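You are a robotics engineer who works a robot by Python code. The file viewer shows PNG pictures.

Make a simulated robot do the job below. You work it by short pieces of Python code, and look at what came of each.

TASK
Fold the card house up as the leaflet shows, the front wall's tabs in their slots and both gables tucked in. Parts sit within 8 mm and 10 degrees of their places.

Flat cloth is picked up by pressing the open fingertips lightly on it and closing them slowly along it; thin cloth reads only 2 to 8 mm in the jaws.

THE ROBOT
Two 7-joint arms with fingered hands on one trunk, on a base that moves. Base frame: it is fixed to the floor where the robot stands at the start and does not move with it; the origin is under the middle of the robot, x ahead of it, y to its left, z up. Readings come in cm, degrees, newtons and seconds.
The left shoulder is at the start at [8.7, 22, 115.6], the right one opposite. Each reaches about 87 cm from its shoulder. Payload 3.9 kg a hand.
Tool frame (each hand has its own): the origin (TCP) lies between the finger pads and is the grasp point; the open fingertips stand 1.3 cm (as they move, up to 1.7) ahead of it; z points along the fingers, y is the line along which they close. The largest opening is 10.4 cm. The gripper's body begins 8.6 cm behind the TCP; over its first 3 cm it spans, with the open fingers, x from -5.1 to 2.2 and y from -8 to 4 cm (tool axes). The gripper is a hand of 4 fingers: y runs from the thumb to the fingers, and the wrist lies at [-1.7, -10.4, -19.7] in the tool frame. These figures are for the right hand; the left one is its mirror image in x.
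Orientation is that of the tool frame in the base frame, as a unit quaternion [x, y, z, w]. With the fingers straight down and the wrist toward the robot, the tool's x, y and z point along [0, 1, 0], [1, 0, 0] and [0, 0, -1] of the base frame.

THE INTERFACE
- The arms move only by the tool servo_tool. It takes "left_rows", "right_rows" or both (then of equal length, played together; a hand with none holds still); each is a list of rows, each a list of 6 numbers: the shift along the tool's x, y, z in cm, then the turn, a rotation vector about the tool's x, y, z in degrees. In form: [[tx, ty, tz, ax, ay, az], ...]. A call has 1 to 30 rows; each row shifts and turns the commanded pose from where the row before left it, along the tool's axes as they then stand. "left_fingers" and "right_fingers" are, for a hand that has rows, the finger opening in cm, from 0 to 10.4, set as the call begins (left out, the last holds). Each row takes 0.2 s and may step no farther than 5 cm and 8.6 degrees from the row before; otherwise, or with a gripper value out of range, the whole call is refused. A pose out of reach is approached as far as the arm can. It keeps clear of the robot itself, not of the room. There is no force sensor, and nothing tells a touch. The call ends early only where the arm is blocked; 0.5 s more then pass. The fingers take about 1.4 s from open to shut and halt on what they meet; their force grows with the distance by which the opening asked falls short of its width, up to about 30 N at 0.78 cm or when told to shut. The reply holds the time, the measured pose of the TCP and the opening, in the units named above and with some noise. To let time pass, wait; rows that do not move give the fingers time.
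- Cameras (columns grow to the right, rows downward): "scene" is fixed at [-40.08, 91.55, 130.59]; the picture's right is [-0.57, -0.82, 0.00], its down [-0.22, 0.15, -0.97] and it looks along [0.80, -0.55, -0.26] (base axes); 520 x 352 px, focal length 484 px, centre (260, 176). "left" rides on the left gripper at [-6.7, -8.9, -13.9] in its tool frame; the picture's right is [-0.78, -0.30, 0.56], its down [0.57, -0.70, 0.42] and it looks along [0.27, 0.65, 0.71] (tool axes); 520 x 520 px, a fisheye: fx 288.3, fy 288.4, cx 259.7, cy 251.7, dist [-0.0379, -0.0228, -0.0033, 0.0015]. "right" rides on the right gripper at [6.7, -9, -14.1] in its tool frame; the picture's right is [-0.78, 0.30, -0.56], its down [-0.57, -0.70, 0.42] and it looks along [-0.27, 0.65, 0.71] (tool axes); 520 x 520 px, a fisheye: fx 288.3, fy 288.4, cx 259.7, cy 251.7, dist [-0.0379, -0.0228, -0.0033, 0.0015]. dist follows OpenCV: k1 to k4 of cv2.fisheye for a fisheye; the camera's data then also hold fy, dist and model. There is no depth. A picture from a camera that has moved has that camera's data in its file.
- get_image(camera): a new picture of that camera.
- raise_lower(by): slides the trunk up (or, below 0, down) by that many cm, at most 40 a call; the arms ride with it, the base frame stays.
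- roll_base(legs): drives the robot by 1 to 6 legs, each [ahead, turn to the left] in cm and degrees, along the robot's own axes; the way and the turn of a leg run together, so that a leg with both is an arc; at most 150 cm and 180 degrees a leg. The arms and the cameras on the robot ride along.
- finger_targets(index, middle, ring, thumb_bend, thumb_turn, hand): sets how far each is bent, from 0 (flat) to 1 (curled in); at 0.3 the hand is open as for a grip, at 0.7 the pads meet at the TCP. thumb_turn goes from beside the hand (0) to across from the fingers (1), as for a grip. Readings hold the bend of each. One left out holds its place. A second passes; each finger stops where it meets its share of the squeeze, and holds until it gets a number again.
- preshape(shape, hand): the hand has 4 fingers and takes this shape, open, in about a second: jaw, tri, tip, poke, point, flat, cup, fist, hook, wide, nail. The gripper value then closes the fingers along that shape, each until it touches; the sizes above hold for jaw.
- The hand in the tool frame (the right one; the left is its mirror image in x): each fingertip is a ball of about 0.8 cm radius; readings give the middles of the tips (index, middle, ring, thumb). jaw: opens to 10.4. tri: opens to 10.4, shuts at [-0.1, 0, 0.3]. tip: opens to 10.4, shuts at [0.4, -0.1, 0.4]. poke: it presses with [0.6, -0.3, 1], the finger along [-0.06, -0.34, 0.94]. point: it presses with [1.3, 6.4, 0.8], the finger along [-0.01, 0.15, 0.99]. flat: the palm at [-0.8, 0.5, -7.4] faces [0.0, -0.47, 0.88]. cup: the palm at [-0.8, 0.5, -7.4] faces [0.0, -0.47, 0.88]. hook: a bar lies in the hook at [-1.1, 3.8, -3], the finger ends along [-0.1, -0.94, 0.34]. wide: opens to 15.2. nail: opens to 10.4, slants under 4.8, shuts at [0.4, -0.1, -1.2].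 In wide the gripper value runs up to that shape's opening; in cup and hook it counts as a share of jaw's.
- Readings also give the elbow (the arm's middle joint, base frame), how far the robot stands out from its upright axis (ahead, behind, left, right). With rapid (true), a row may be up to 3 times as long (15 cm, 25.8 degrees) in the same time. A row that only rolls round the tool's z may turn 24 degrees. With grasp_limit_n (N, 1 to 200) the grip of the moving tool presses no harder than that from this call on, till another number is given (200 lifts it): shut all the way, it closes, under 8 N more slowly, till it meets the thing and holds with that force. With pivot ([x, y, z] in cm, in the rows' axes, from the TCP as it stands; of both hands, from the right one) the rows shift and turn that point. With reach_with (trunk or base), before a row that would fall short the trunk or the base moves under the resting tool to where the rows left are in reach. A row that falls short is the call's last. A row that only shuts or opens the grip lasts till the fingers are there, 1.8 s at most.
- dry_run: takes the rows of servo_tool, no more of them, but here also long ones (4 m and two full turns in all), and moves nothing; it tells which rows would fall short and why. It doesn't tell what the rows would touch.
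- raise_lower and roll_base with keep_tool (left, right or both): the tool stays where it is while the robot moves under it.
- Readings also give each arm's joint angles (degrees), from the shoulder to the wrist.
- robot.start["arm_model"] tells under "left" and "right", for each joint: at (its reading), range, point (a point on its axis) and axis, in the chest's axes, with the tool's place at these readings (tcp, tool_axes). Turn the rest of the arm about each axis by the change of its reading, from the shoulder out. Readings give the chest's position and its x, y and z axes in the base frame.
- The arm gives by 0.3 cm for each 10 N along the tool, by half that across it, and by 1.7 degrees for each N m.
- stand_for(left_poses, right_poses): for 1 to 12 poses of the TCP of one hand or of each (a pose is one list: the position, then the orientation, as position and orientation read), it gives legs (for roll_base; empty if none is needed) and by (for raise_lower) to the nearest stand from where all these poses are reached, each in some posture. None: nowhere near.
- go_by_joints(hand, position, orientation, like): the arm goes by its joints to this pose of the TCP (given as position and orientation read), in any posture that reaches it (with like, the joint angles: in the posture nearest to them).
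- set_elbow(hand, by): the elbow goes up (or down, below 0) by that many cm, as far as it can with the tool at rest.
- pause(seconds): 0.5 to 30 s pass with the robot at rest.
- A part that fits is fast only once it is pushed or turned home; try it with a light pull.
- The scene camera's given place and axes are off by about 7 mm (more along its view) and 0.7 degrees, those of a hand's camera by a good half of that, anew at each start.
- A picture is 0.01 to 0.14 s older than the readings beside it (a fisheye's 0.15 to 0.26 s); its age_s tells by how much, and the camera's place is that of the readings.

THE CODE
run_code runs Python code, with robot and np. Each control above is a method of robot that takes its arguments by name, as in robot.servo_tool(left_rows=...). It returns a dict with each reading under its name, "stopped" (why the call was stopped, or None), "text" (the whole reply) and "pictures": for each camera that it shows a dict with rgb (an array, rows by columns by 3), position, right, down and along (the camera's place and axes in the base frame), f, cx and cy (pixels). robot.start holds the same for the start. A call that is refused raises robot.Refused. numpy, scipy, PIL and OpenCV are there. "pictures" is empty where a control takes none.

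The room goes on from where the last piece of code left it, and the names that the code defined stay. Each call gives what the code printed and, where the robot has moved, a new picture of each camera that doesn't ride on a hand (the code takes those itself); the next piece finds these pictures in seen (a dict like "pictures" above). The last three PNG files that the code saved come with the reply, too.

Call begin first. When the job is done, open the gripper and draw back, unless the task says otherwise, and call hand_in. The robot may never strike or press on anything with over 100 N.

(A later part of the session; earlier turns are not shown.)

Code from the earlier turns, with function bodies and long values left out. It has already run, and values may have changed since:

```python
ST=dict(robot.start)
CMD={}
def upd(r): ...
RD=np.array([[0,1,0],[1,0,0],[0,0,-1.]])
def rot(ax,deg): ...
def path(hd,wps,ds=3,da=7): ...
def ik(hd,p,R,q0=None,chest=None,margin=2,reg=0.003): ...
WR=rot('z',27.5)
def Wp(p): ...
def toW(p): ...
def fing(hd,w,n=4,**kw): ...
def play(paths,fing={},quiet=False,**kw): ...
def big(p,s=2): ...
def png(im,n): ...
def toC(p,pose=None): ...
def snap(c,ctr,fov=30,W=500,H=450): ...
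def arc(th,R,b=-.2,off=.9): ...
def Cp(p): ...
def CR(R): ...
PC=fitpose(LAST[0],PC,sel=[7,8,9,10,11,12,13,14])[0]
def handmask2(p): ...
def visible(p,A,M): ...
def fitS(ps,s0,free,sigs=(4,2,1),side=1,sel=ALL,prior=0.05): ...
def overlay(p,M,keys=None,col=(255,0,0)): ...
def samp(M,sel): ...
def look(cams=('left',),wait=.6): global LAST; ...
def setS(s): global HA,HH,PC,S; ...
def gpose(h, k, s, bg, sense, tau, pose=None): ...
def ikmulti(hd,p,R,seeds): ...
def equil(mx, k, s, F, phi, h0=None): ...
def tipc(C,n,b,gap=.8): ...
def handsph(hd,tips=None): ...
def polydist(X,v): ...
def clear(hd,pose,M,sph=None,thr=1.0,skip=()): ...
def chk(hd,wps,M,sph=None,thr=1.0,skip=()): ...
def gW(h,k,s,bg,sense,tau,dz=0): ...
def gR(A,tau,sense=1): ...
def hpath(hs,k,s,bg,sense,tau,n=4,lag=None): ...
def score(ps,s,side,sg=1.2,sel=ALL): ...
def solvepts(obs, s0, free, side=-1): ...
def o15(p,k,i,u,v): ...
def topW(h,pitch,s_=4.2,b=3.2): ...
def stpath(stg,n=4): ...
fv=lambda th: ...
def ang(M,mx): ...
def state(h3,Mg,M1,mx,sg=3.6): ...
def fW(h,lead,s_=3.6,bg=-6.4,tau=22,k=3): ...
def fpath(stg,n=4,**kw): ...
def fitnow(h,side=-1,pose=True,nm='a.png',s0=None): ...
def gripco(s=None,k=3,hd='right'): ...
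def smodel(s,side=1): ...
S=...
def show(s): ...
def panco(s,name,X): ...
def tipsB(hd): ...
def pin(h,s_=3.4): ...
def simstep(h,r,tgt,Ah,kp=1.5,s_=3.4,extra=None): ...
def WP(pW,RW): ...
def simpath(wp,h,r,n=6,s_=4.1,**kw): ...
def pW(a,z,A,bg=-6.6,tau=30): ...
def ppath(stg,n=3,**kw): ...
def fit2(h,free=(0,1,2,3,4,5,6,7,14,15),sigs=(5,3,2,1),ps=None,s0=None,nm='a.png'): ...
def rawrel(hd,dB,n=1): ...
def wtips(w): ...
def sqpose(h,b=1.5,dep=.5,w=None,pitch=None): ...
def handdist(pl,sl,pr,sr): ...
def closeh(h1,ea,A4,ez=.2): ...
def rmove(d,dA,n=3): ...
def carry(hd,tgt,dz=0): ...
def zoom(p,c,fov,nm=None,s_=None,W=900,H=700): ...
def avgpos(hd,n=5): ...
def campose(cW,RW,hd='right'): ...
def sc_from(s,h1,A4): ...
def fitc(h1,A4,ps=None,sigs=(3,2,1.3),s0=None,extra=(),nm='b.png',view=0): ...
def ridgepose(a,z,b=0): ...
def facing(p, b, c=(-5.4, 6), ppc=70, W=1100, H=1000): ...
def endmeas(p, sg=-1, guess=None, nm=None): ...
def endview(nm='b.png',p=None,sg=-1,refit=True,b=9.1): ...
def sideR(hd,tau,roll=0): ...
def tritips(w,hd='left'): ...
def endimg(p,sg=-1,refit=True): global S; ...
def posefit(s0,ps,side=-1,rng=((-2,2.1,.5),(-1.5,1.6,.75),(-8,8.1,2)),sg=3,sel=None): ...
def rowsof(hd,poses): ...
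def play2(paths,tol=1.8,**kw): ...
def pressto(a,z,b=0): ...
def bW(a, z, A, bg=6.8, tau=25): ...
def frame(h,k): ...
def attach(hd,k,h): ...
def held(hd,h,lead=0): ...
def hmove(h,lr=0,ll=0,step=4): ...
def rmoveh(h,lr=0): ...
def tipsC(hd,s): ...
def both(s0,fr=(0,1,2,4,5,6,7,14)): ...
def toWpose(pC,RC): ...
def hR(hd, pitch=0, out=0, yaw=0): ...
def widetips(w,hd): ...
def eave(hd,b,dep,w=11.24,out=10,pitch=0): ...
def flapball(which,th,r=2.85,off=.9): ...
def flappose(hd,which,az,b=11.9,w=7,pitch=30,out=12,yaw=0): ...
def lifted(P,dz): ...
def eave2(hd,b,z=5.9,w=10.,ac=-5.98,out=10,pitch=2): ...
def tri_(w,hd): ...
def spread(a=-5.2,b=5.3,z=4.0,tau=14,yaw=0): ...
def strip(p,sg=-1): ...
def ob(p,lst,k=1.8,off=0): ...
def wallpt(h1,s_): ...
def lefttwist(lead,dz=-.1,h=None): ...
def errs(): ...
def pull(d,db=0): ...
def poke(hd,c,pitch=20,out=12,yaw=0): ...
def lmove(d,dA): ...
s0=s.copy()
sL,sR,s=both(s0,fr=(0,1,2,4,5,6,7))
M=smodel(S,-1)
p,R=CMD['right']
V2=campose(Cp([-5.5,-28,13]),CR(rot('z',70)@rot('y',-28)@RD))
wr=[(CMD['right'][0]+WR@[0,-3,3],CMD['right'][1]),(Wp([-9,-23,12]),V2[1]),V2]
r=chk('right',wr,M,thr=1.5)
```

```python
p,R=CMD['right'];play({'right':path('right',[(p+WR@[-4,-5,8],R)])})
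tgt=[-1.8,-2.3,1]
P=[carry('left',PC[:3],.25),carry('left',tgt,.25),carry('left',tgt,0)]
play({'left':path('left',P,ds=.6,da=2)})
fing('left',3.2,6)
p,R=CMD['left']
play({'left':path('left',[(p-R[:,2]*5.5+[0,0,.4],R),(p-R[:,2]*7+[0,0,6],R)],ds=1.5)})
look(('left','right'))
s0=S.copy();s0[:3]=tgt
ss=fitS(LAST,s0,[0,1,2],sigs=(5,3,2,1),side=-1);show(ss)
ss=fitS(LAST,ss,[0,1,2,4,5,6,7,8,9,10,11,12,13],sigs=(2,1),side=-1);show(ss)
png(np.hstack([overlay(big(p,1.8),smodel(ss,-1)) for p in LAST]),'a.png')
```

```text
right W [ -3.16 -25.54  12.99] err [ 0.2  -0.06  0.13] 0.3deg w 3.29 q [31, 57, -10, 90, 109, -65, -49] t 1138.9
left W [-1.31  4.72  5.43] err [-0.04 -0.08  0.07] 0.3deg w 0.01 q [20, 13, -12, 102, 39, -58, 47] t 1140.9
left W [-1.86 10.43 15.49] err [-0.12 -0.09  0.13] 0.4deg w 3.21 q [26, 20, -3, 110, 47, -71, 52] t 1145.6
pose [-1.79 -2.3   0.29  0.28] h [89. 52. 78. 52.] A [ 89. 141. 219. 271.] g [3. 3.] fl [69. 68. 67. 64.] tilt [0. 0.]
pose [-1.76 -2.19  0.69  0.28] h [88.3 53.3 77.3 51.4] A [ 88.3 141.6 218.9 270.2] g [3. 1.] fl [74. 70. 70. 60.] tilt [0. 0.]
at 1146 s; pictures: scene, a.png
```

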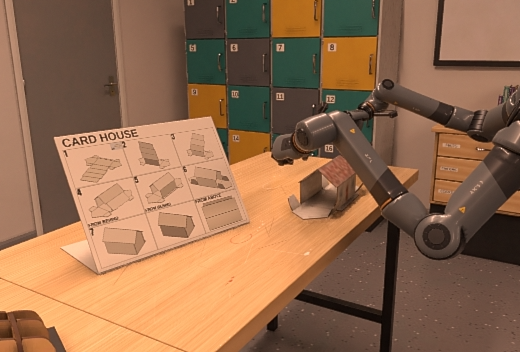

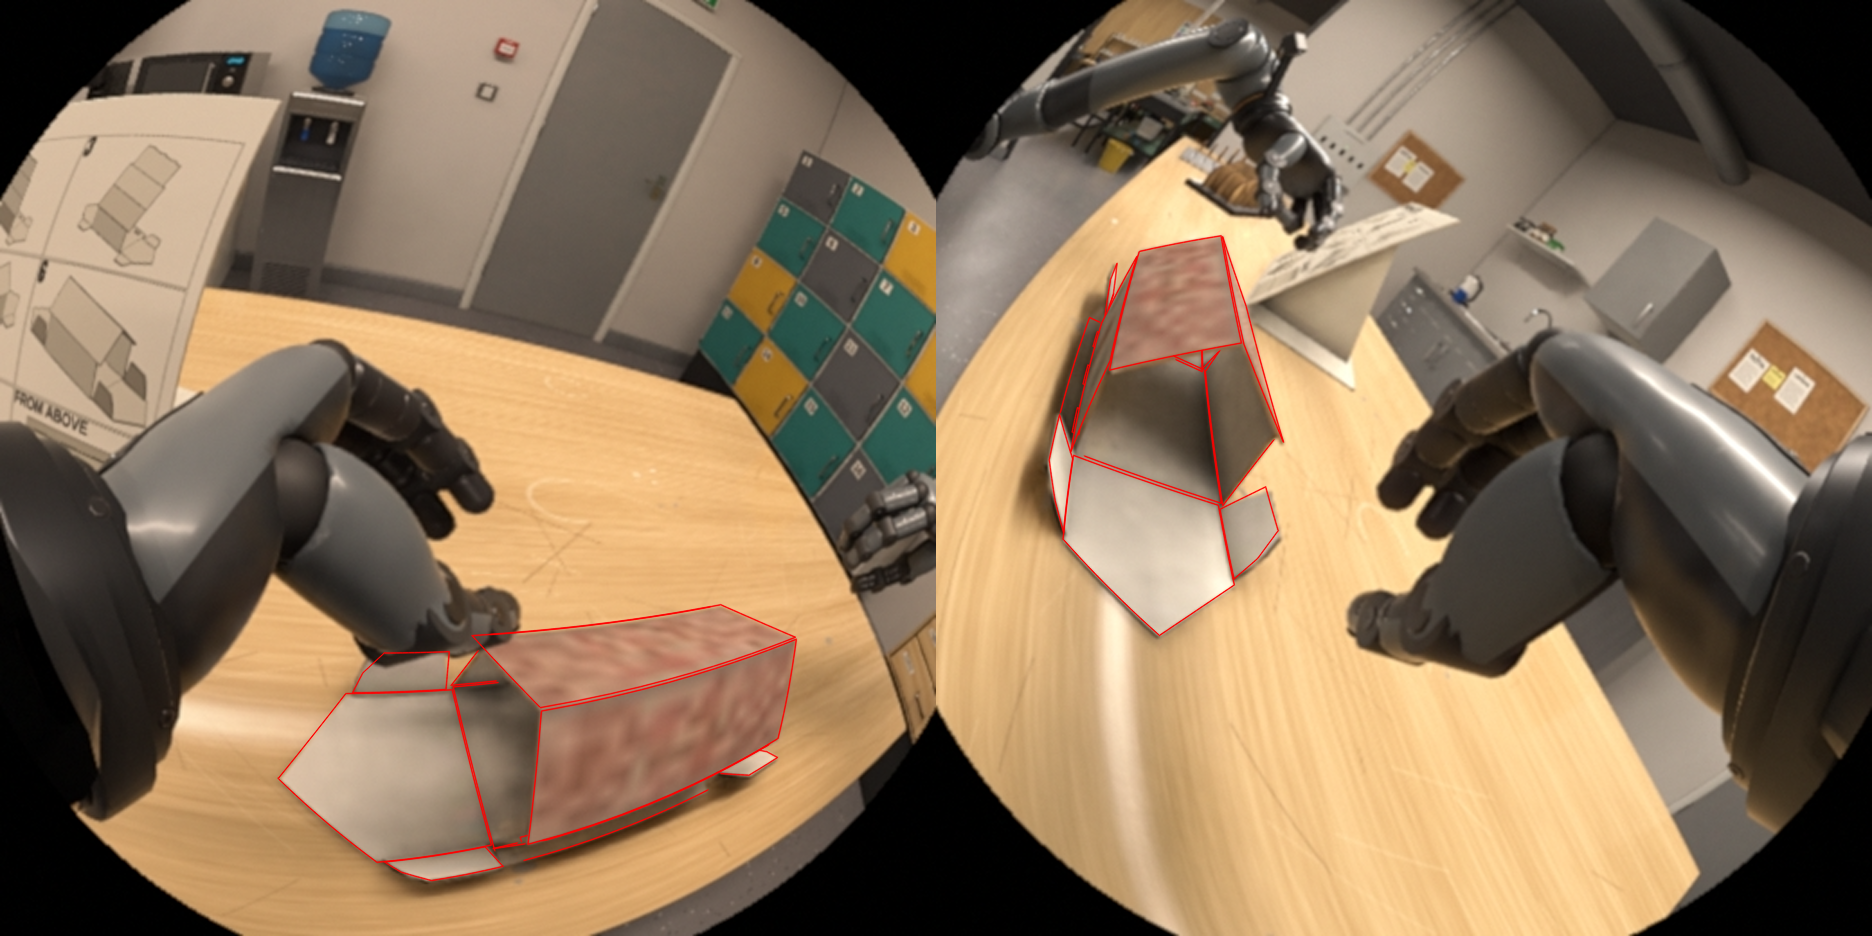

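```python
ss[:3]=[-1.77,-2.25,.5];ss[4:8]=np.cumsum([88.8,52.3,77.8,51.4]);ss[8:14]=[3,2,69,68,68,63];setS(ss);M=smodel(S,-1)
upd(robot.preshape(shape='jaw',hand='left'));fing('left',2,6,grasp_limit_n=30)
TJ={'left':np.array(ST['left_fingertips']).copy()};print(TJ['left'].round(2).tolist())
def ridge(hd,b,z,out=7,a=-5.28):
    T=TJ[hd];R=hR(hd,0,out);c=(T[:2].mean(0)+T[3])/2
    return toWpose(np.array([a,b,z])-R@c,R)
HL=ridge('left',2.5,11.25)
print(clear('left',HL,M,handsph('left'),thr=.6))
wl=[lifted(HL,6),lifted(HL,1)];chk('left',wl,M)
play({'left':path('left',wl)})
upd(robot.preshape(shape='wide',hand='right'));fing('right',15.2,6)
print(ST['right_bend'],np.round(ST['right_fingertips'],2).tolist())
for bnd in (.2,.27,.32):
    upd(robot.finger_targets(index=bnd,thumb_bend=bnd,hand='right'));print(ST['right_bend'],np.round(ST['right_fingertips'],2).tolist())
```

```text
pose [-1.77 -2.25  0.5   0.28] h [88.8 52.3 77.8 51.4] A [ 88.8 141.1 218.9 270.3] g [3. 2.] fl [69. 68. 68. 63.] tilt [0. 0.]
[[-0.81, 1.77, 0.46], [1.12, 1.77, 0.42], [3.11, 1.75, 0.03], [0.07, -1.97, 0.31]]
{'indextip-roof1': -0.0, 'middletip-roof1': -0.2, 'ringtip-roof1': -0.1, 'thumbtip-roof2': -0.1}
clear {'indextip-roof1': 0.7, 'middletip-roof1': 0.6, 'ringtip-roof1': 0.7, 'thumbtip-roof2': 0.7} ikerr 0.0 [ 46.  22. -38. 108.  23. -98.  60.]
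left W [-7.08  0.08 12.72] err [-0.11 -0.06  0.08] 0.3deg w 1.97 q [47, 22, -38, 108, 23, -98, 60] t 1152.6
[0.14, 0.16, 0.13, 0.0, 0.96] [[1.51, 8.14, -1.48], [-1.09, 8.41, -1.34], [-3.76, 8.17, -1.58], [-0.07, -8.42, -1.47]]
[0.23, 0.16, 0.13, 0.19, 0.96] [[1.25, 7.05, -0.29], [-1.09, 8.41, -1.34], [-3.76, 8.17, -1.58], [0.26, -6.92, -0.14]]
[0.28, 0.16, 0.13, 0.23, 0.96] [[1.22, 6.22, 0.13], [-1.09, 8.41, -1.34], [-3.76, 8.17, -1.58], [0.31, -6.29, -0.01]]
[0.31, 0.16, 0.13, 0.35, 0.96] [[1.12, 5.75, 0.28], [-1.09, 8.41, -1.34], [-3.76, 8.17, -1.58], [0.27, -5.81, 0.21]]
at 1158 s; pictures: scene
```

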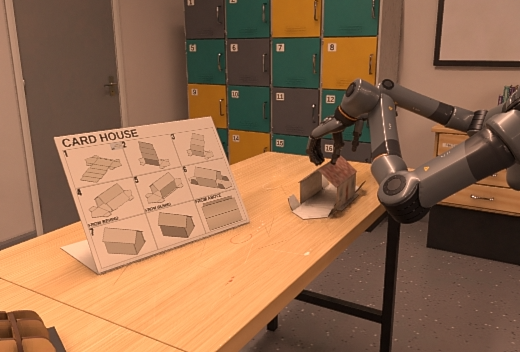

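```python
for z in (11.6,11.3,11.0):
    HL=ridge('left',2.5,z);play({'left':path('left',[HL],ds=.3)},quiet=True);print(z,errs()['left'],ST['left_grip_width'])
TB={0:np.array([[1.51,8.14,-1.48],[-1.09,8.41,-1.34],[-3.76,8.17,-1.58],[-0.07,-8.42,-1.47]])}
def gtips(bend,hd='right'):
    T=TB[0].copy();ks=[.1,.2,.27,.32,.37]
    I=np.array([[1.5,8.2,-1.45],[1.25,7.05,-.29],[1.22,6.22,.13],[1.12,5.75,.28],[1.1,5.1,.38]]);Th=np.array([[-.05,-8.3,-1.4],[.26,-6.92,-.14],[.31,-6.29,-.01],[.27,-5.81,.21],[.25,-5.2,.3]])
    T[0]=[np.interp(bend,ks,I[:,j]) for j in range(3)];T[3]=[np.interp(bend,ks,Th[:,j]) for j in range(3)]
    if hd=='left': T[:,0]*=-1
    return T
def gpose(hd,g,e=5.0,n=2.4,out=25,bend=.33,a=-5.34,dz=0,du=0):
    sg=1 if hd=='left' else -1;T=gtips(bend,hd);c=(T[0]+T[3])/2;R=hR(hd,0,out)@rot('z',-sg*4)
    t=np.radians(g);u=e*np.cos(t)-n*np.sin(t)+du;z=.17+e*np.sin(t)+n*np.cos(t)+dz
    return toWpose(np.array([a,sg*(8.55+u),z])-R@c,R)
sl=handsph('left')
q=[20,60,-30,115,50,-50,50]
for bend,g,n,fl in ((.1,2,4.2,None),(.1,2,3.2,None),(.2,2,2.9,78),(.27,2,2.5,90),(.33,2,2.4,97),(.33,25,2.4,97),(.33,40,2.4,97),(.33,50,2.4,97)):
    s_=S.copy();s_[9]=g
    if fl: s_[12:14]=fl
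    P=gpose('right',g,n=n,bend=bend);sr=handsph('right',gtips(bend));q,e=ik('right',*P,q)
    T=np.array([toC(toW(P[0]+P[1]@t)) for t in gtips(bend)[[0,3]]])
    print(bend,g,clear('right',P,smodel(s_,-1),sr,thr=.9),handdist(HL,sl,P,sr),q.round(),T.round(2).tolist())
```

```text
11.6 [-0.09 -0.05  0.07] 1.97
11.3 [-0.07  0.06  0.33] 1.93
11.0 [0.01 0.02 0.55] 2.05
0.1 2 {'indextip-flapRb': 0.9, 'thumbtip-flapRf': 0.5} (np.float64(8.9), 'cam', 'cam') [ 25.  54. -34. 115.  44. -59.  62.] [[2.94, -13.23, 4.37], [-13.62, -13.57, 4.16]]
0.1 2 {'indextip-flapRb': 0.7, 'thumbtip-flapRf': 0.3, 'ringtip-table': 0.8} (np.float64(9.5), 'cam', 'cam') [ 25.  53. -34. 114.  43. -58.  62.] [[2.94, -13.27, 3.37], [-13.62, -13.6, 3.16]]
0.2 2 {'index-flapRb': 0.5, 'indextip-flapRb': 0.2, 'thumbtip-flapRf': 0.1} (np.float64(9.5), 'cam', 'cam') [ 25.  54. -33. 115.  45. -59.  61.] [[1.66, -13.47, 3.03], [-12.34, -13.42, 2.89]]
0.27 2 {'index-flapRb': 0.3, 'indextip-flapRb': 0.1, 'thumbtip-flapRf': 0.0} (np.float64(9.7), 'cam', 'cam') [ 25.  54. -33. 114.  45. -58.  61.] [[0.93, -13.41, 2.51], [-11.61, -13.51, 2.62]]
0.33 2 {'index-flapRb': 0.3, 'indextip-flapRb': -0.2, 'thumbtip-flapRf': -0.3} (np.float64(9.6), 'cam', 'cam') [ 25.  54. -33. 115.  45. -58.  61.] [[0.33, -13.42, 2.44], [-11.01, -13.51, 2.48]]
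0.33 25 {'index-flapRb': 0.4, 'indextip-flapRb': -0.2, 'thumbtip-flapRf': -0.3} (np.float64(7.5), 'cam', 'cam') [ 27.  54. -33. 116.  45. -61.  63.] [[0.33, -12.03, 4.16], [-11.01, -12.11, 4.2]]
0.33 40 {'index-flapRb': 0.4, 'indextip-flapRb': -0.2, 'thumbtip-flapRf': -0.3} (np.float64(6.1), 'cam', 'cam') [ 28.  52. -34. 116.  44. -63.  64.] [[0.33, -10.8, 4.92], [-11.01, -10.88, 4.96]]
0.33 50 {'indextip-back': 0.5, 'index-roof1': 0.1, 'indextip-roof1': 0.9, 'thumb-roof2': 0.7, 'thumbtip-roof2': 0.8, 'thumbtip-front': 0.5, 'index-flapRb': 0.4, 'indextip-flapRb': -0.2, 'thumbtip-flapRf': -0.3} (np.float64(5.1), 'cam', 'cam') [ 29.  52. -35. 116.  43. -64.  65.] [[0.33, -9.88, 5.24], [-11.01, -9.97, 5.28]]
at 1160 s; pictures: scene
```

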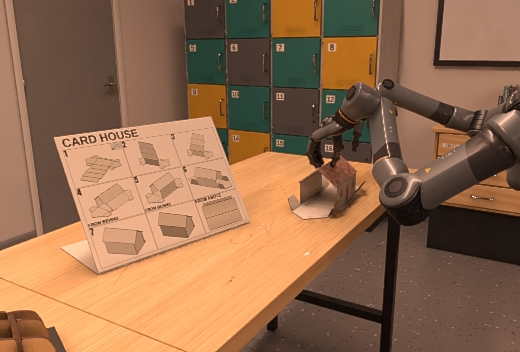

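```python
upd(robot.preshape(shape='wide',hand='right'));fing('right',15.2,6,grasp_limit_n=30)
G0=gpose('right',2,n=2.0)
wr=[(Wp([-7,-22,14]),G0[1]),lifted(G0,5),G0]
chk('right',wr,M);sr=handsph('right');print(min(handdist(HL,sl,ps,sr) for ps in path('right',wr)))
play({'right':path('right',wr[:2])})
look(('left','right'))
ss=fitS(LAST,S,[0,1,2,9,12,13],sigs=(3,2,1),side=-1);show(ss)
png(np.hstack([overlay(big(p,1.8),smodel(ss,-1)) for p in LAST]),'a.png')
```

```text
clear {'thumbtip-flapRf': 0.6, 'indextip-flapRb': 0.8} ikerr 0.0 [ 25.  55. -34. 114.  45. -58.  61.]
(np.float64(7.7), 'cam', 'cam')
right W [ -6.93 -16.49   7.26] err [ 0.07  0.02 -0.03] 0.3deg w 15.14 q [31, 62, -35, 118, 52, -58, 66] t 1165.5
pose [-1.58 -2.3   0.51  0.28] h [88.8 52.3 77.8 51.4] A [ 88.8 141.1 218.9 270.3] g [3. 1.] fl [69. 68. 70. 60.] tilt [0. 0.]
at 1166 s; pictures: scene, a.png
```

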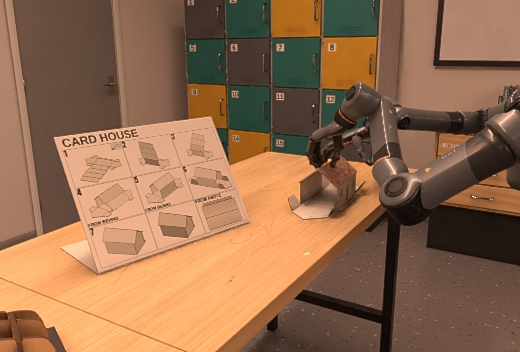

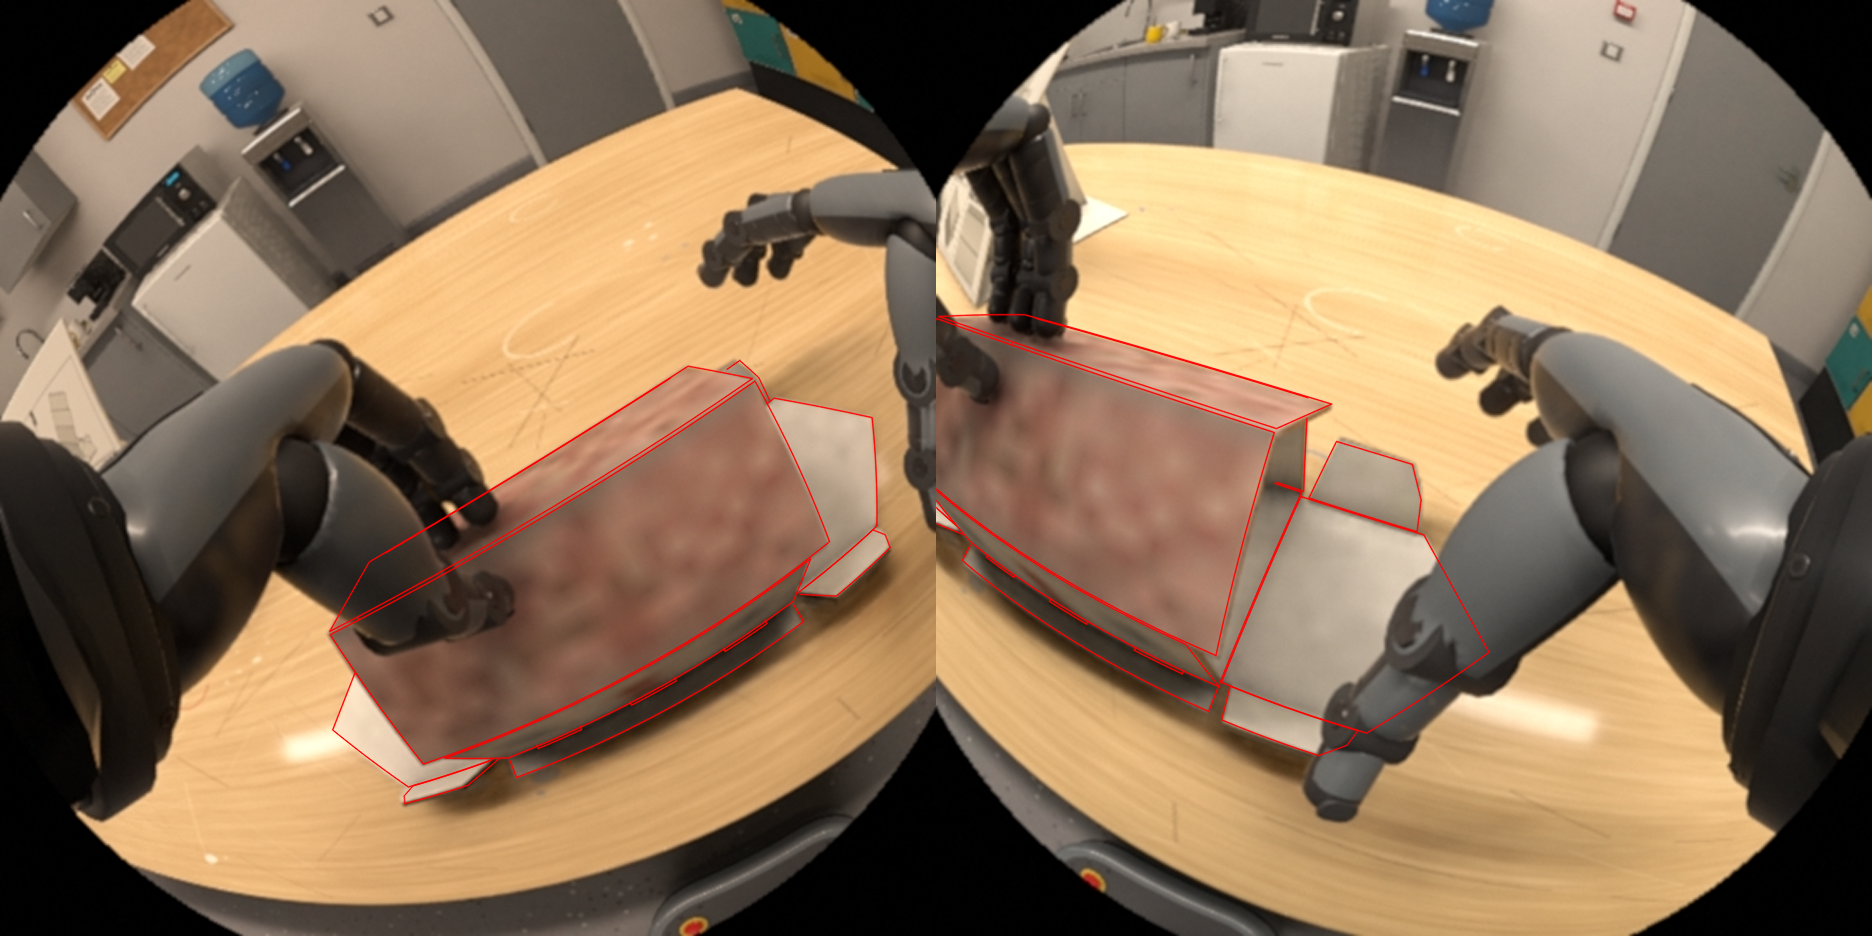

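```python
setS(ss)
G0=gpose('right',1,e=4.8,n=2.0,a=-5.45);play({'right':path('right',[G0],ds=1)})
def ft(hd,b,tb=None):
    upd(robot.finger_targets(index=b,thumb_bend=b if tb is None else tb,hand=hd));print(b,ST[hd+'_bend'],tipsC(hd,S)[[0,3]].round(2).tolist())
ft('right',.2)
play({'right':path('right',[gpose('right',1,e=4.9,n=2.3)],ds=.3)},quiet=True)
ft('right',.27);ft('right',.33)
look(('left','right'))
s0=S.copy();s0[12:14]=95
ss=fitS(LAST,s0,[0,1,2,9,12,13],sigs=(4,3,2,1),side=-1);show(ss)
png(np.hstack([overlay(big(p,1.8),smodel(ss,-1)) for p in LAST]),'a.png')
png(np.hstack([zoom(LAST[1],[-.3,-11.5,2],30,W=950,H=700),zoom(LAST[1],[-10.6,-11.5,2],35,W=950,H=700)]),'b.png')
```

```text
pose [-1.58 -2.3   0.51  0.28] h [88.8 52.3 77.8 51.4] A [ 88.8 141.1 218.9 270.3] g [3. 1.] fl [69. 68. 70. 60.] tilt [0. 0.]
right W [ -6.71 -16.52   2.11] err [ 0.21 -0.11 -0.09] 0.3deg w 15.15 q [28, 59, -39, 114, 46, -54, 65] t 1167.8
0.2 [0.21, 0.16, 0.13, 0.24, 0.96] [[1.89, -13.65, 3.08], [-11.52, -13.66, 2.59]]
0.27 [0.26, 0.16, 0.13, 0.35, 0.96] [[1.34, -13.62, 3.24], [-10.62, -13.48, 2.87]]
0.33 [0.36, 0.16, 0.13, 0.35, 0.96] [[-0.39, -13.2, 2.26], [-10.17, -13.3, 2.43]]
pose [-0.71 -2.97 -1.63  0.28] h [88.8 52.3 77.8 51.4] A [ 88.8 141.1 218.9 270.3] g [3. 3.] fl [ 69.  68. 105.  95.] tilt [0. 0.]
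at 1174 s; pictures: scene, a.png, b.png
```

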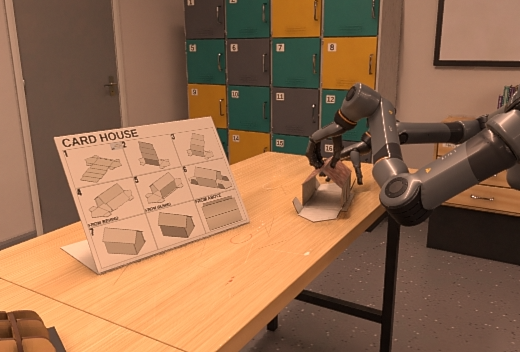

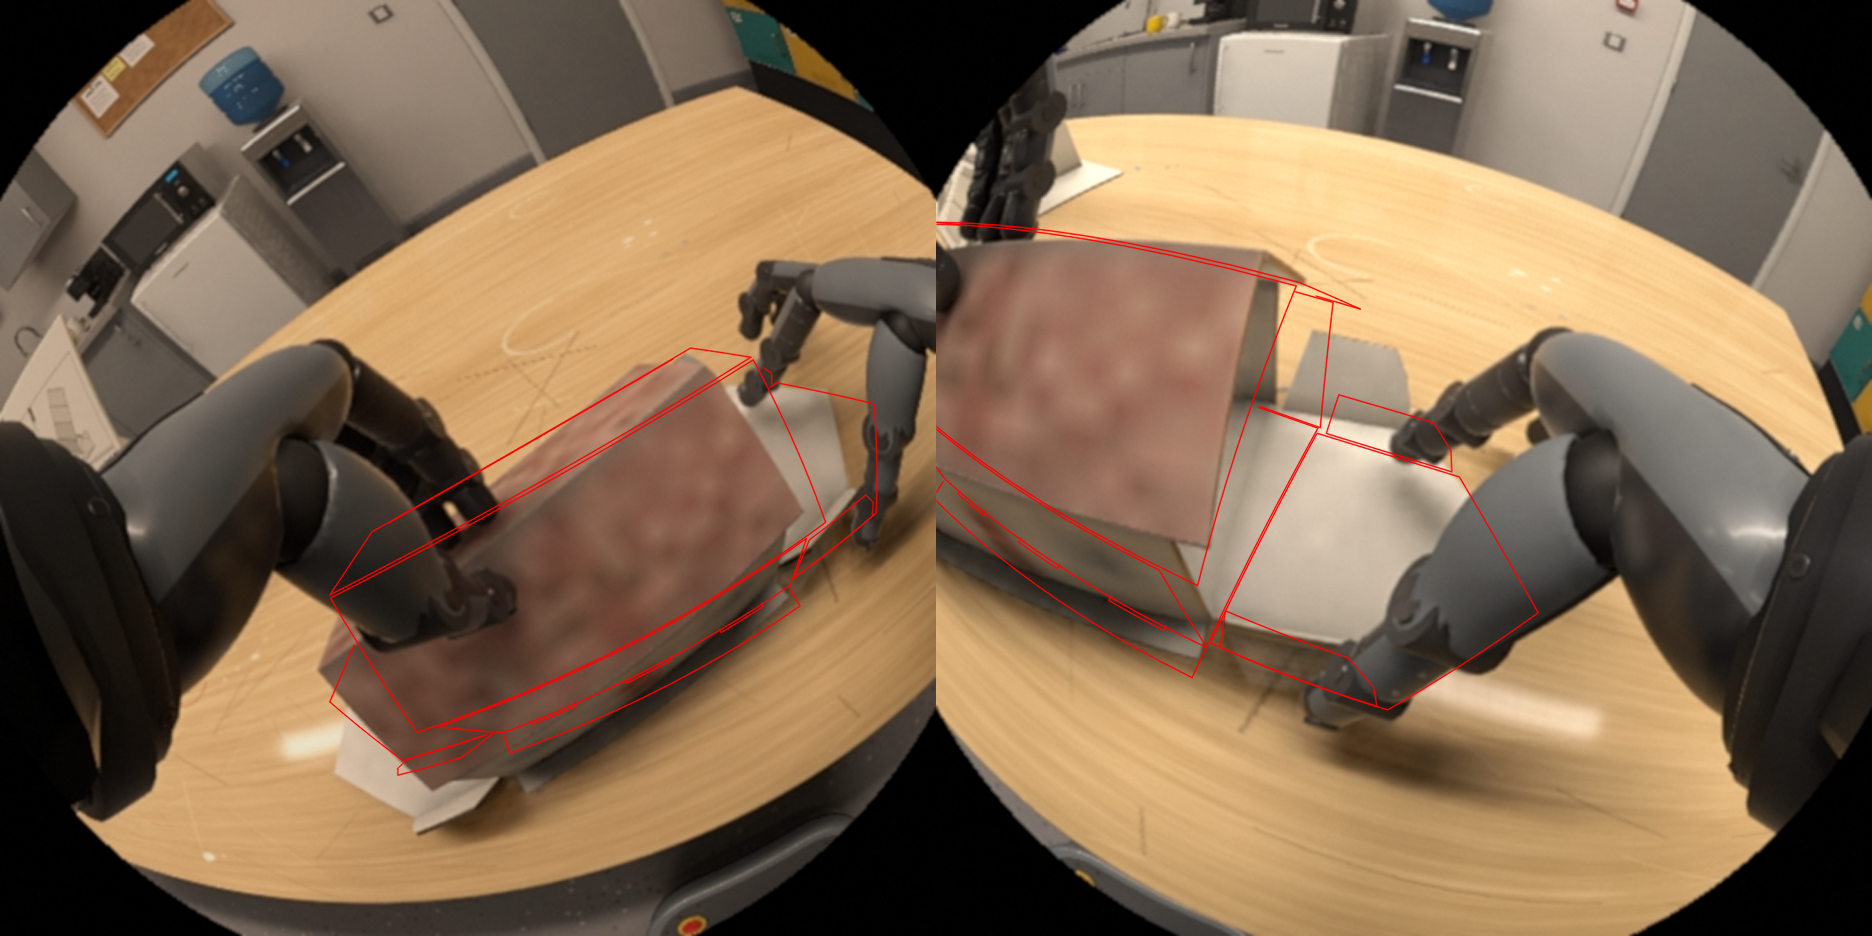

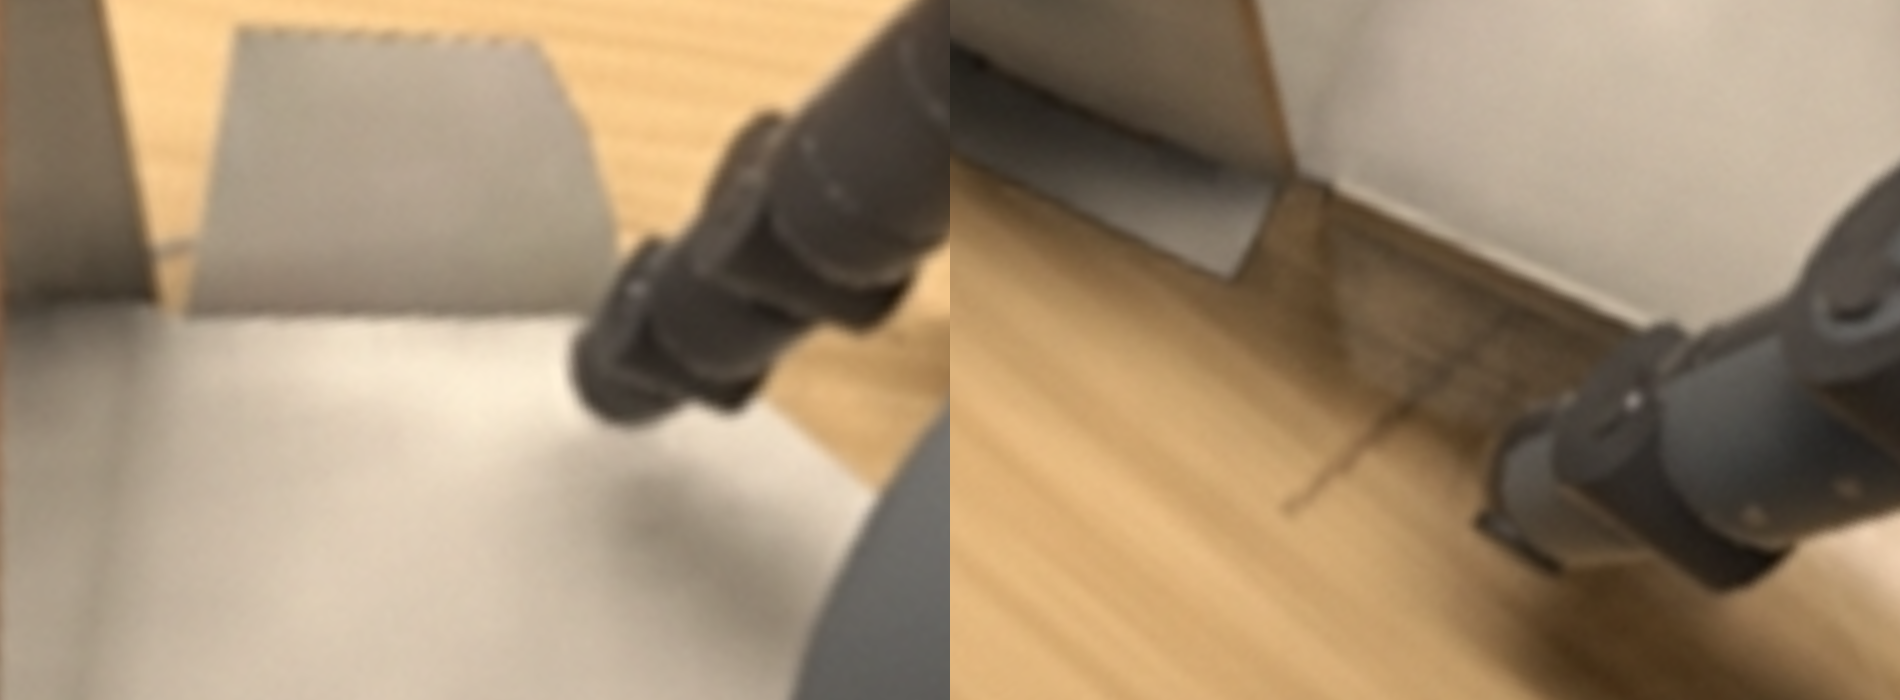

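```python
p,R=CMD['right']
play({'right':path('right',[(p+WR@[-.6,-.8,.1],R),(p+WR@[-.9,-3,.6],R),(p+WR@[-.9,-3.5,6],R)],ds=.6)})
upd(robot.preshape(shape='wide',hand='right'));fing('right',15.2,6)
look(('left','right'))
png(np.hstack([big(p,1.8)['rgb'] for p in LAST]),'b.png')
best=None
for yaw in (7,10):
    s0=S.copy();c=np.array(Cp([-5.3,2.5,0]))[:2];s0[2]=yaw;s0[:2]=c-(rot('z',yaw)@[-5.3,2.5,0])[:2]
    ss=fitS(LAST,s0,[0,1,2],sigs=(5,3,2,1),side=-1);show(ss)
ss=fitS(LAST,ss,[0,1,2,4,5,6,7,9,12,13],sigs=(2,1),side=-1);show(ss)
png(np.hstack([overlay(big(p,1.8),smodel(ss,-1)) for p in LAST]),'a.png');print(errs())
```

```text
right W [ -7.48 -19.94   8.42] err [ 0.23  0.06 -0.08] 0.2deg w 9.09 q [28, 69, -32, 119, 58, -56, 62] t 1177.2
pose [-1.68 -0.44  9.93  0.28] h [88.8 52.3 77.8 51.4] A [ 88.8 141.1 218.9 270.3] g [3. 1.] fl [69. 68. 70. 60.] tilt [0. 0.]
pose [-1.68 -0.44  9.94  0.28] h [88.8 52.3 77.8 51.4] A [ 88.8 141.1 218.9 270.3] g [3. 1.] fl [69. 68. 70. 60.] tilt [0. 0.]
pose [-1.65 -0.43  9.94  0.28] h [88.6 53.2 75.9 53.6] A [ 88.6 141.9 217.7 271.3] g [3. 1.] fl [69. 68. 72. 63.] tilt [0. 0.]
{'left': array([-0.01, -0.07,  0.37]), 'right': array([ 0.12, -0.22,  0.03])}
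at 1180 s; pictures: scene, b.png, a.png
```

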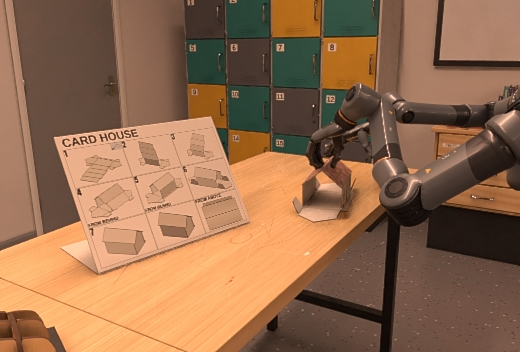

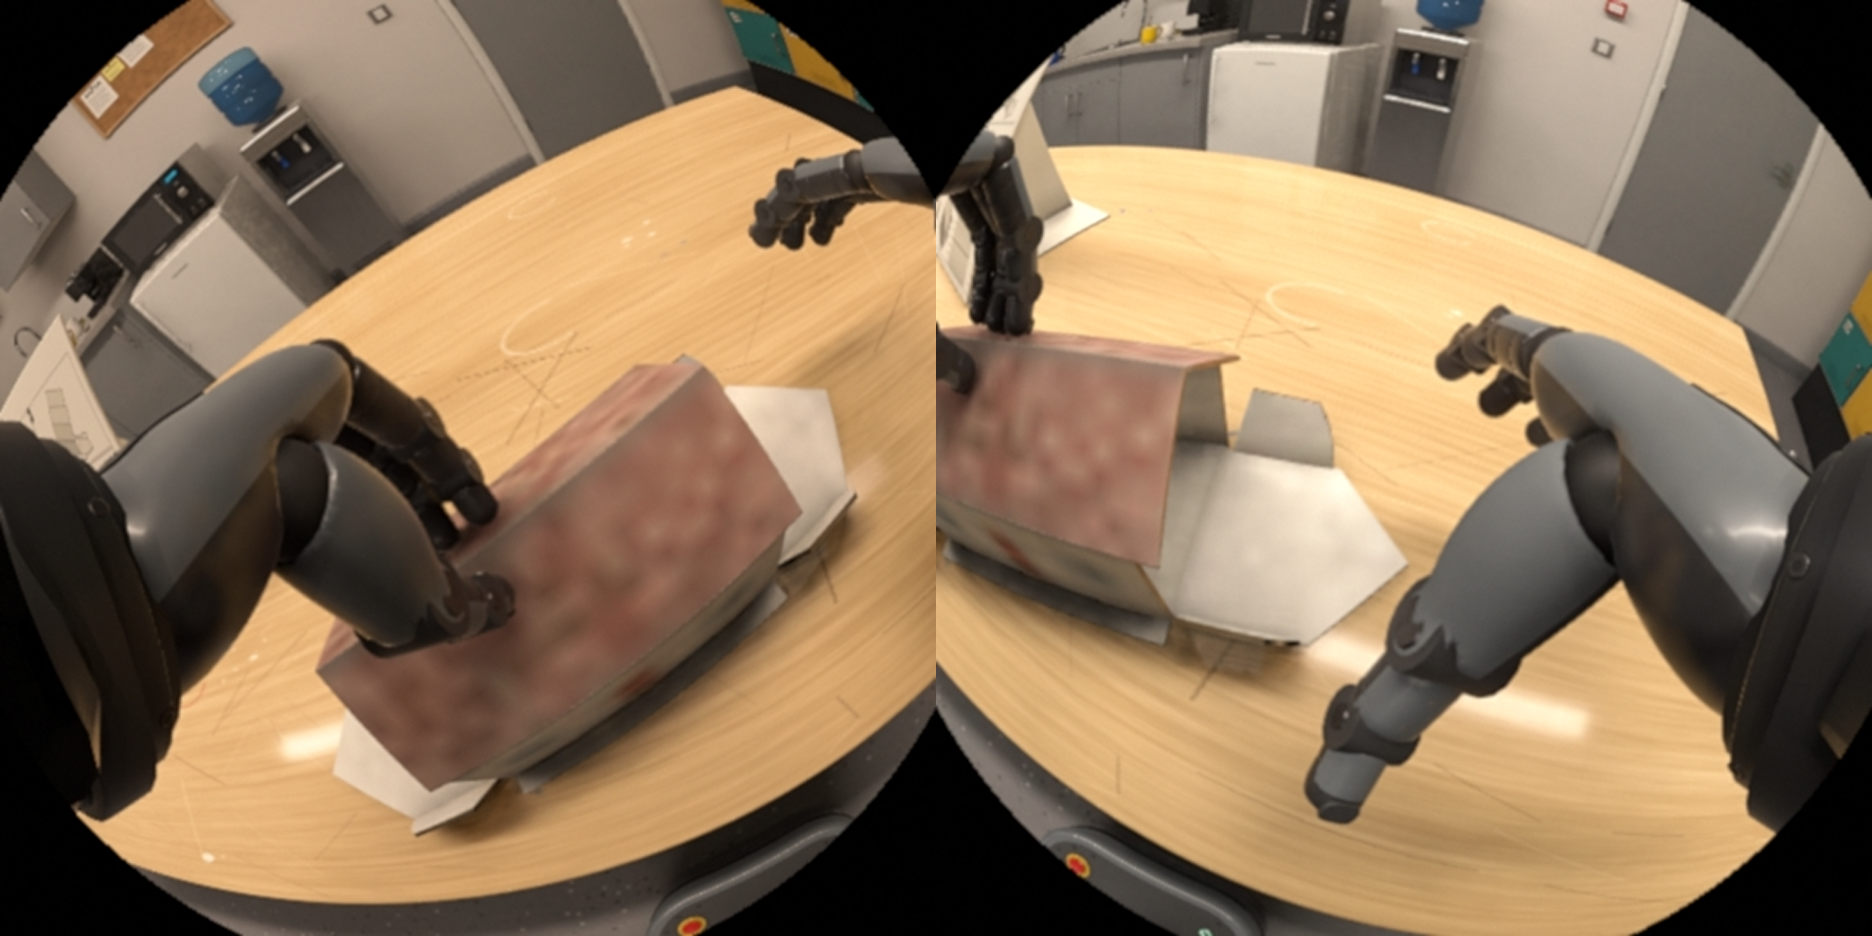

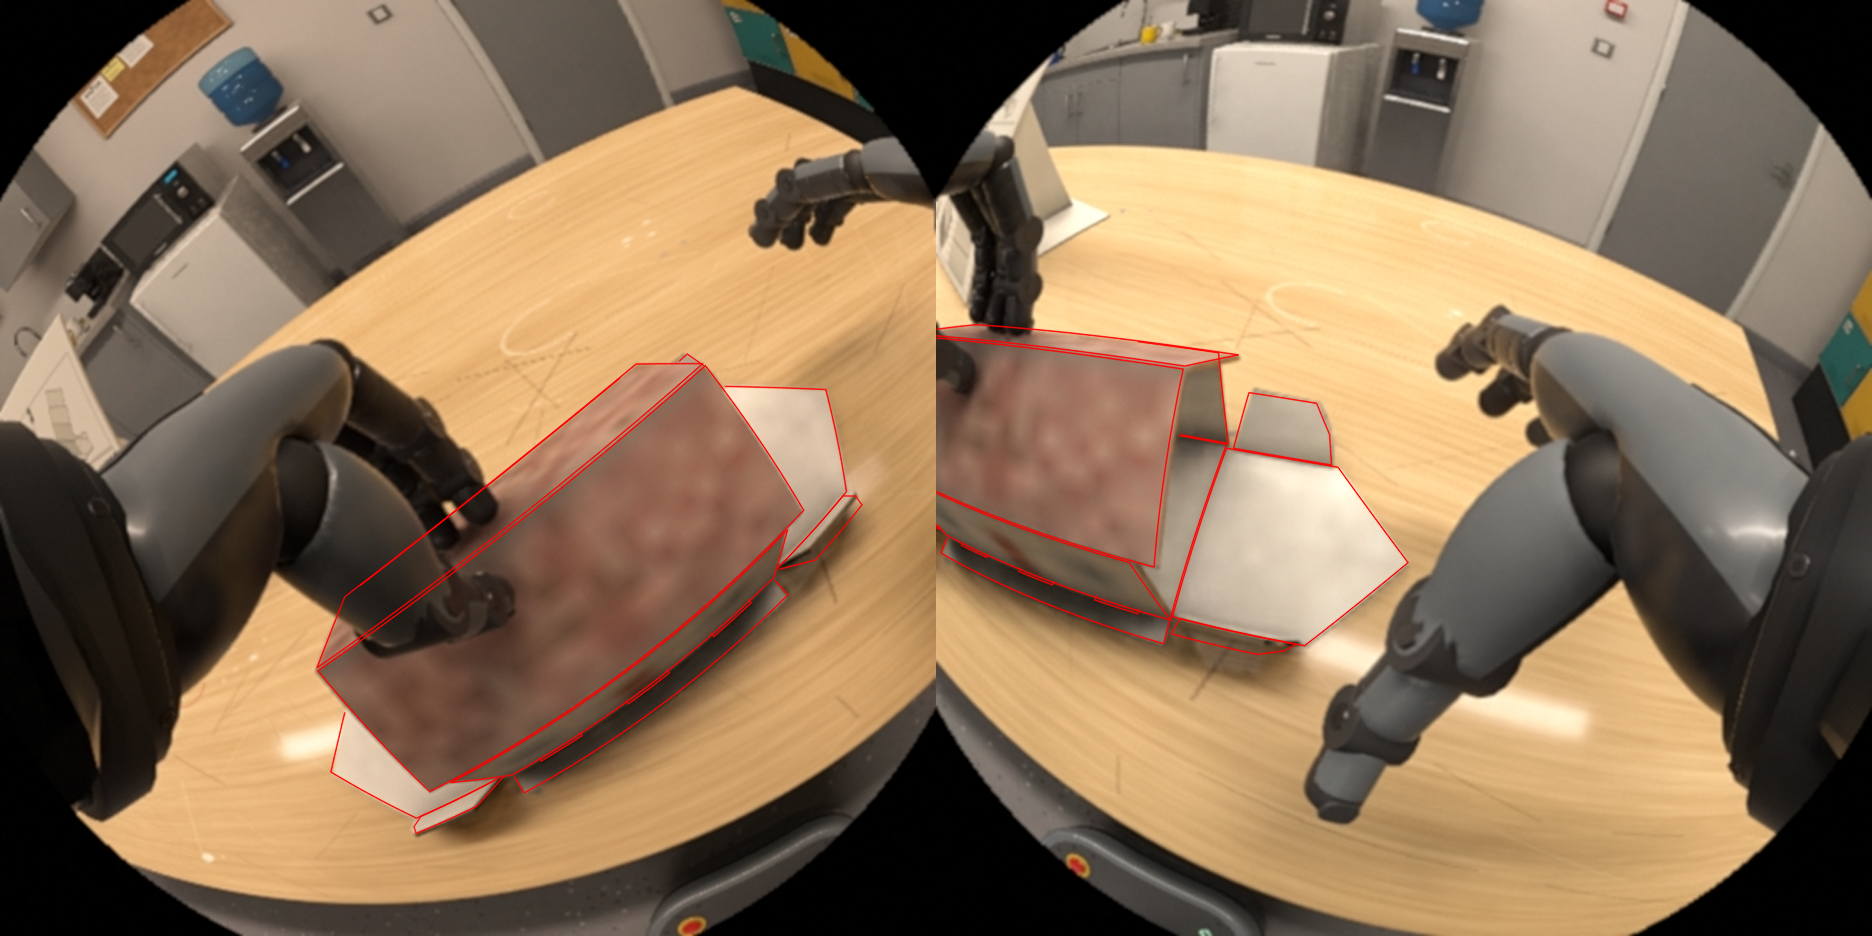

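```python
ss[4:8]=np.cumsum([88.8,52.3,77.8,51.4]);ss[13]=73;setS(ss);M=smodel(S,-1)
play({'left':path('left',[lifted(CMD['left'],1.5),ridge('left',1,12.3)],ds=.5,da=3)})
for z in (11.5,11.1,10.75):
    HL=ridge('left',1,z);play({'left':path('left',[HL],ds=.3)},quiet=True)
print(errs()['left'],ST['left_grip_width'])
GK=dict(out=20)
G0=gpose('right',1,e=3.9,n=1.9,**GK)
sl=handsph('left');print(handdist(HL,sl,gpose('right',42,e=4.2,**GK),handsph('right',gtips(.33))))
chk('right',[lifted(G0,5),G0],M)
play({'right':path('right',[lifted(G0,5)])});play({'right':path('right',[G0],ds=1)})
look(('left','right'))
ss=fitS(LAST,S,[0,1,2,9,12,13],sigs=(3,2,1),side=-1);show(ss);print(tipsC('right',ss).round(2).tolist())
png(np.hstack([overlay(big(p,1.8),smodel(ss,-1)) for p in LAST]),'a.png')
```

```text
pose [-1.65 -0.43  9.94  0.28] h [88.8 52.3 77.8 51.4] A [ 88.8 141.1 218.9 270.3] g [3. 1.] fl [69. 68. 72. 73.] tilt [0. 0.]
left W [-7.07 -0.47 12.7 ] err [-0.16 -0.06  0.01] 0.3deg w 2.0 q [48, 19, -40, 106, 18, -103, 69] t 1182.1
[-0.03  0.02  0.54] 1.94
(np.float64(3.4), 'cam', 'cam')
clear {} ikerr 0.0 [ 37.  55. -44. 107.  52. -55.  53.]
right W [ -4.57 -14.22   7.03] err [ 0.09  0.1  -0.12] 0.3deg w 15.18 q [40, 58, -41, 110, 56, -60, 53] t 1185.7
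right W [ -4.56 -14.38   2.14] err [ 0.09 -0.06 -0.01] 0.1deg w 15.2 q [37, 55, -43, 107, 52, -55, 53] t 1187.8
pose [-1.74 -0.43 10.43  0.28] h [88.8 52.3 77.8 51.4] A [ 88.8 141.1 218.9 270.3] g [ 3. -1.] fl [69. 68. 66. 70.] tilt [0. 0.]
[[3.2, -12.93, 3.67], [3.06, -15.35, 2.7], [2.88, -17.85, 2.04], [-13.63, -13.15, 3.54]]
at 1188 s; pictures: scene, a.png
```

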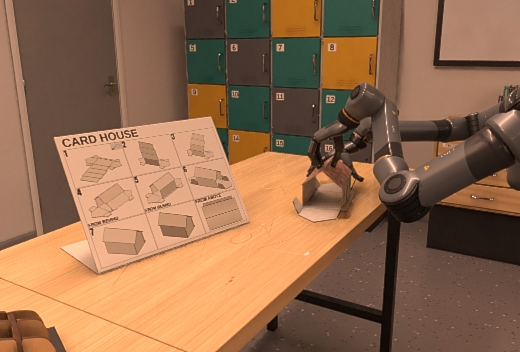

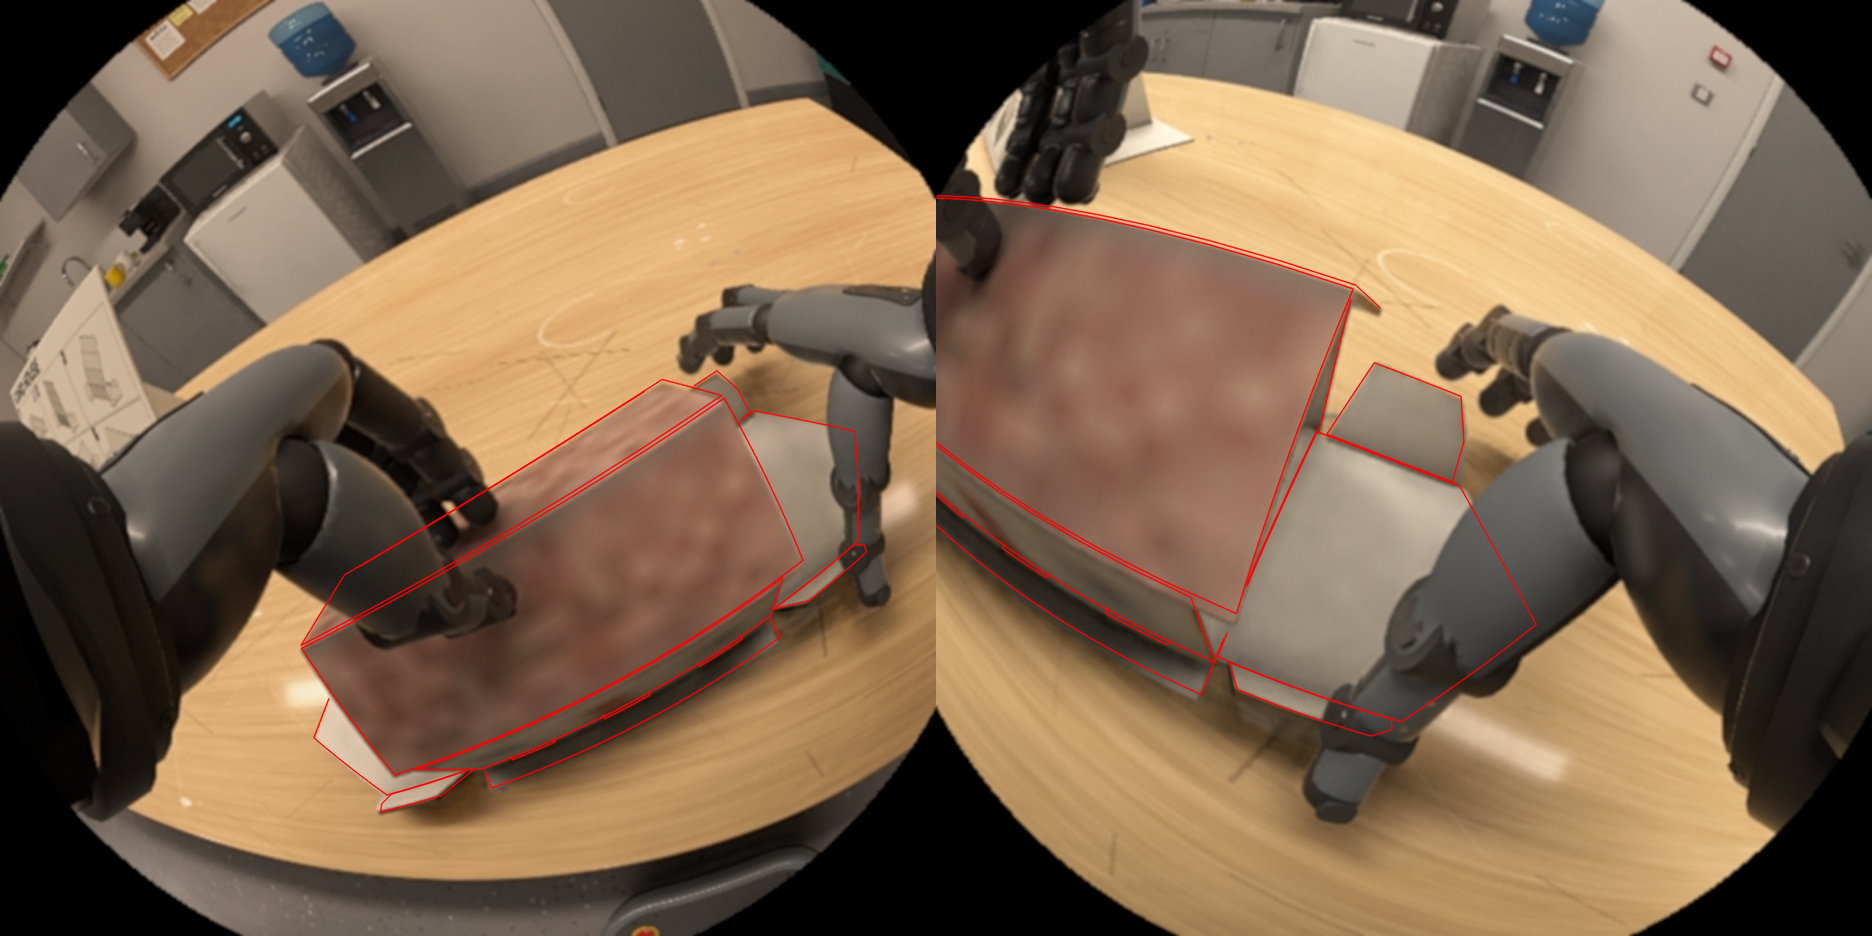

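```python
setS(ss)
play({'right':path('right',[gpose('right',0,e=3.7,n=1.9,**GK)],ds=.3)},quiet=True)
ft('right',.17);ft('right',.22)
look(('left','right'))
s0=S.copy();s0[12:14]=80
ss=fitS(LAST,s0,[0,1,2,9,12,13],sigs=(3,2,1),side=-1);show(ss);print(tipsC('right',ss).round(2).tolist())
png(np.hstack([overlay(big(p,1.8),smodel(ss,-1)) for p in LAST]),'a.png')
```

```text
pose [-1.74 -0.43 10.43  0.28] h [88.8 52.3 77.8 51.4] A [ 88.8 141.1 218.9 270.3] g [ 3. -1.] fl [69. 68. 66. 70.] tilt [0. 0.]
0.17 [0.2, 0.16, 0.12, 0.11, 0.96] [[2.15, -12.36, 2.98], [-13.09, -12.83, 3.4]]
0.22 [0.27, 0.16, 0.12, 0.18, 0.96] [[1.2, -12.23, 2.34], [-11.67, -12.48, 2.39]]
pose [-1.91 -0.35 10.16  0.28] h [88.8 52.3 77.8 51.4] A [ 88.8 141.1 218.9 270.3] g [3. 1.] fl [69. 68. 80. 81.] tilt [0. 0.]
[[2.39, -12.47, 2.66], [3.4, -15.28, 2.69], [3.26, -17.78, 2.04], [-10.51, -12.79, 1.95]]
at 1193 s; pictures: scene, a.png
```

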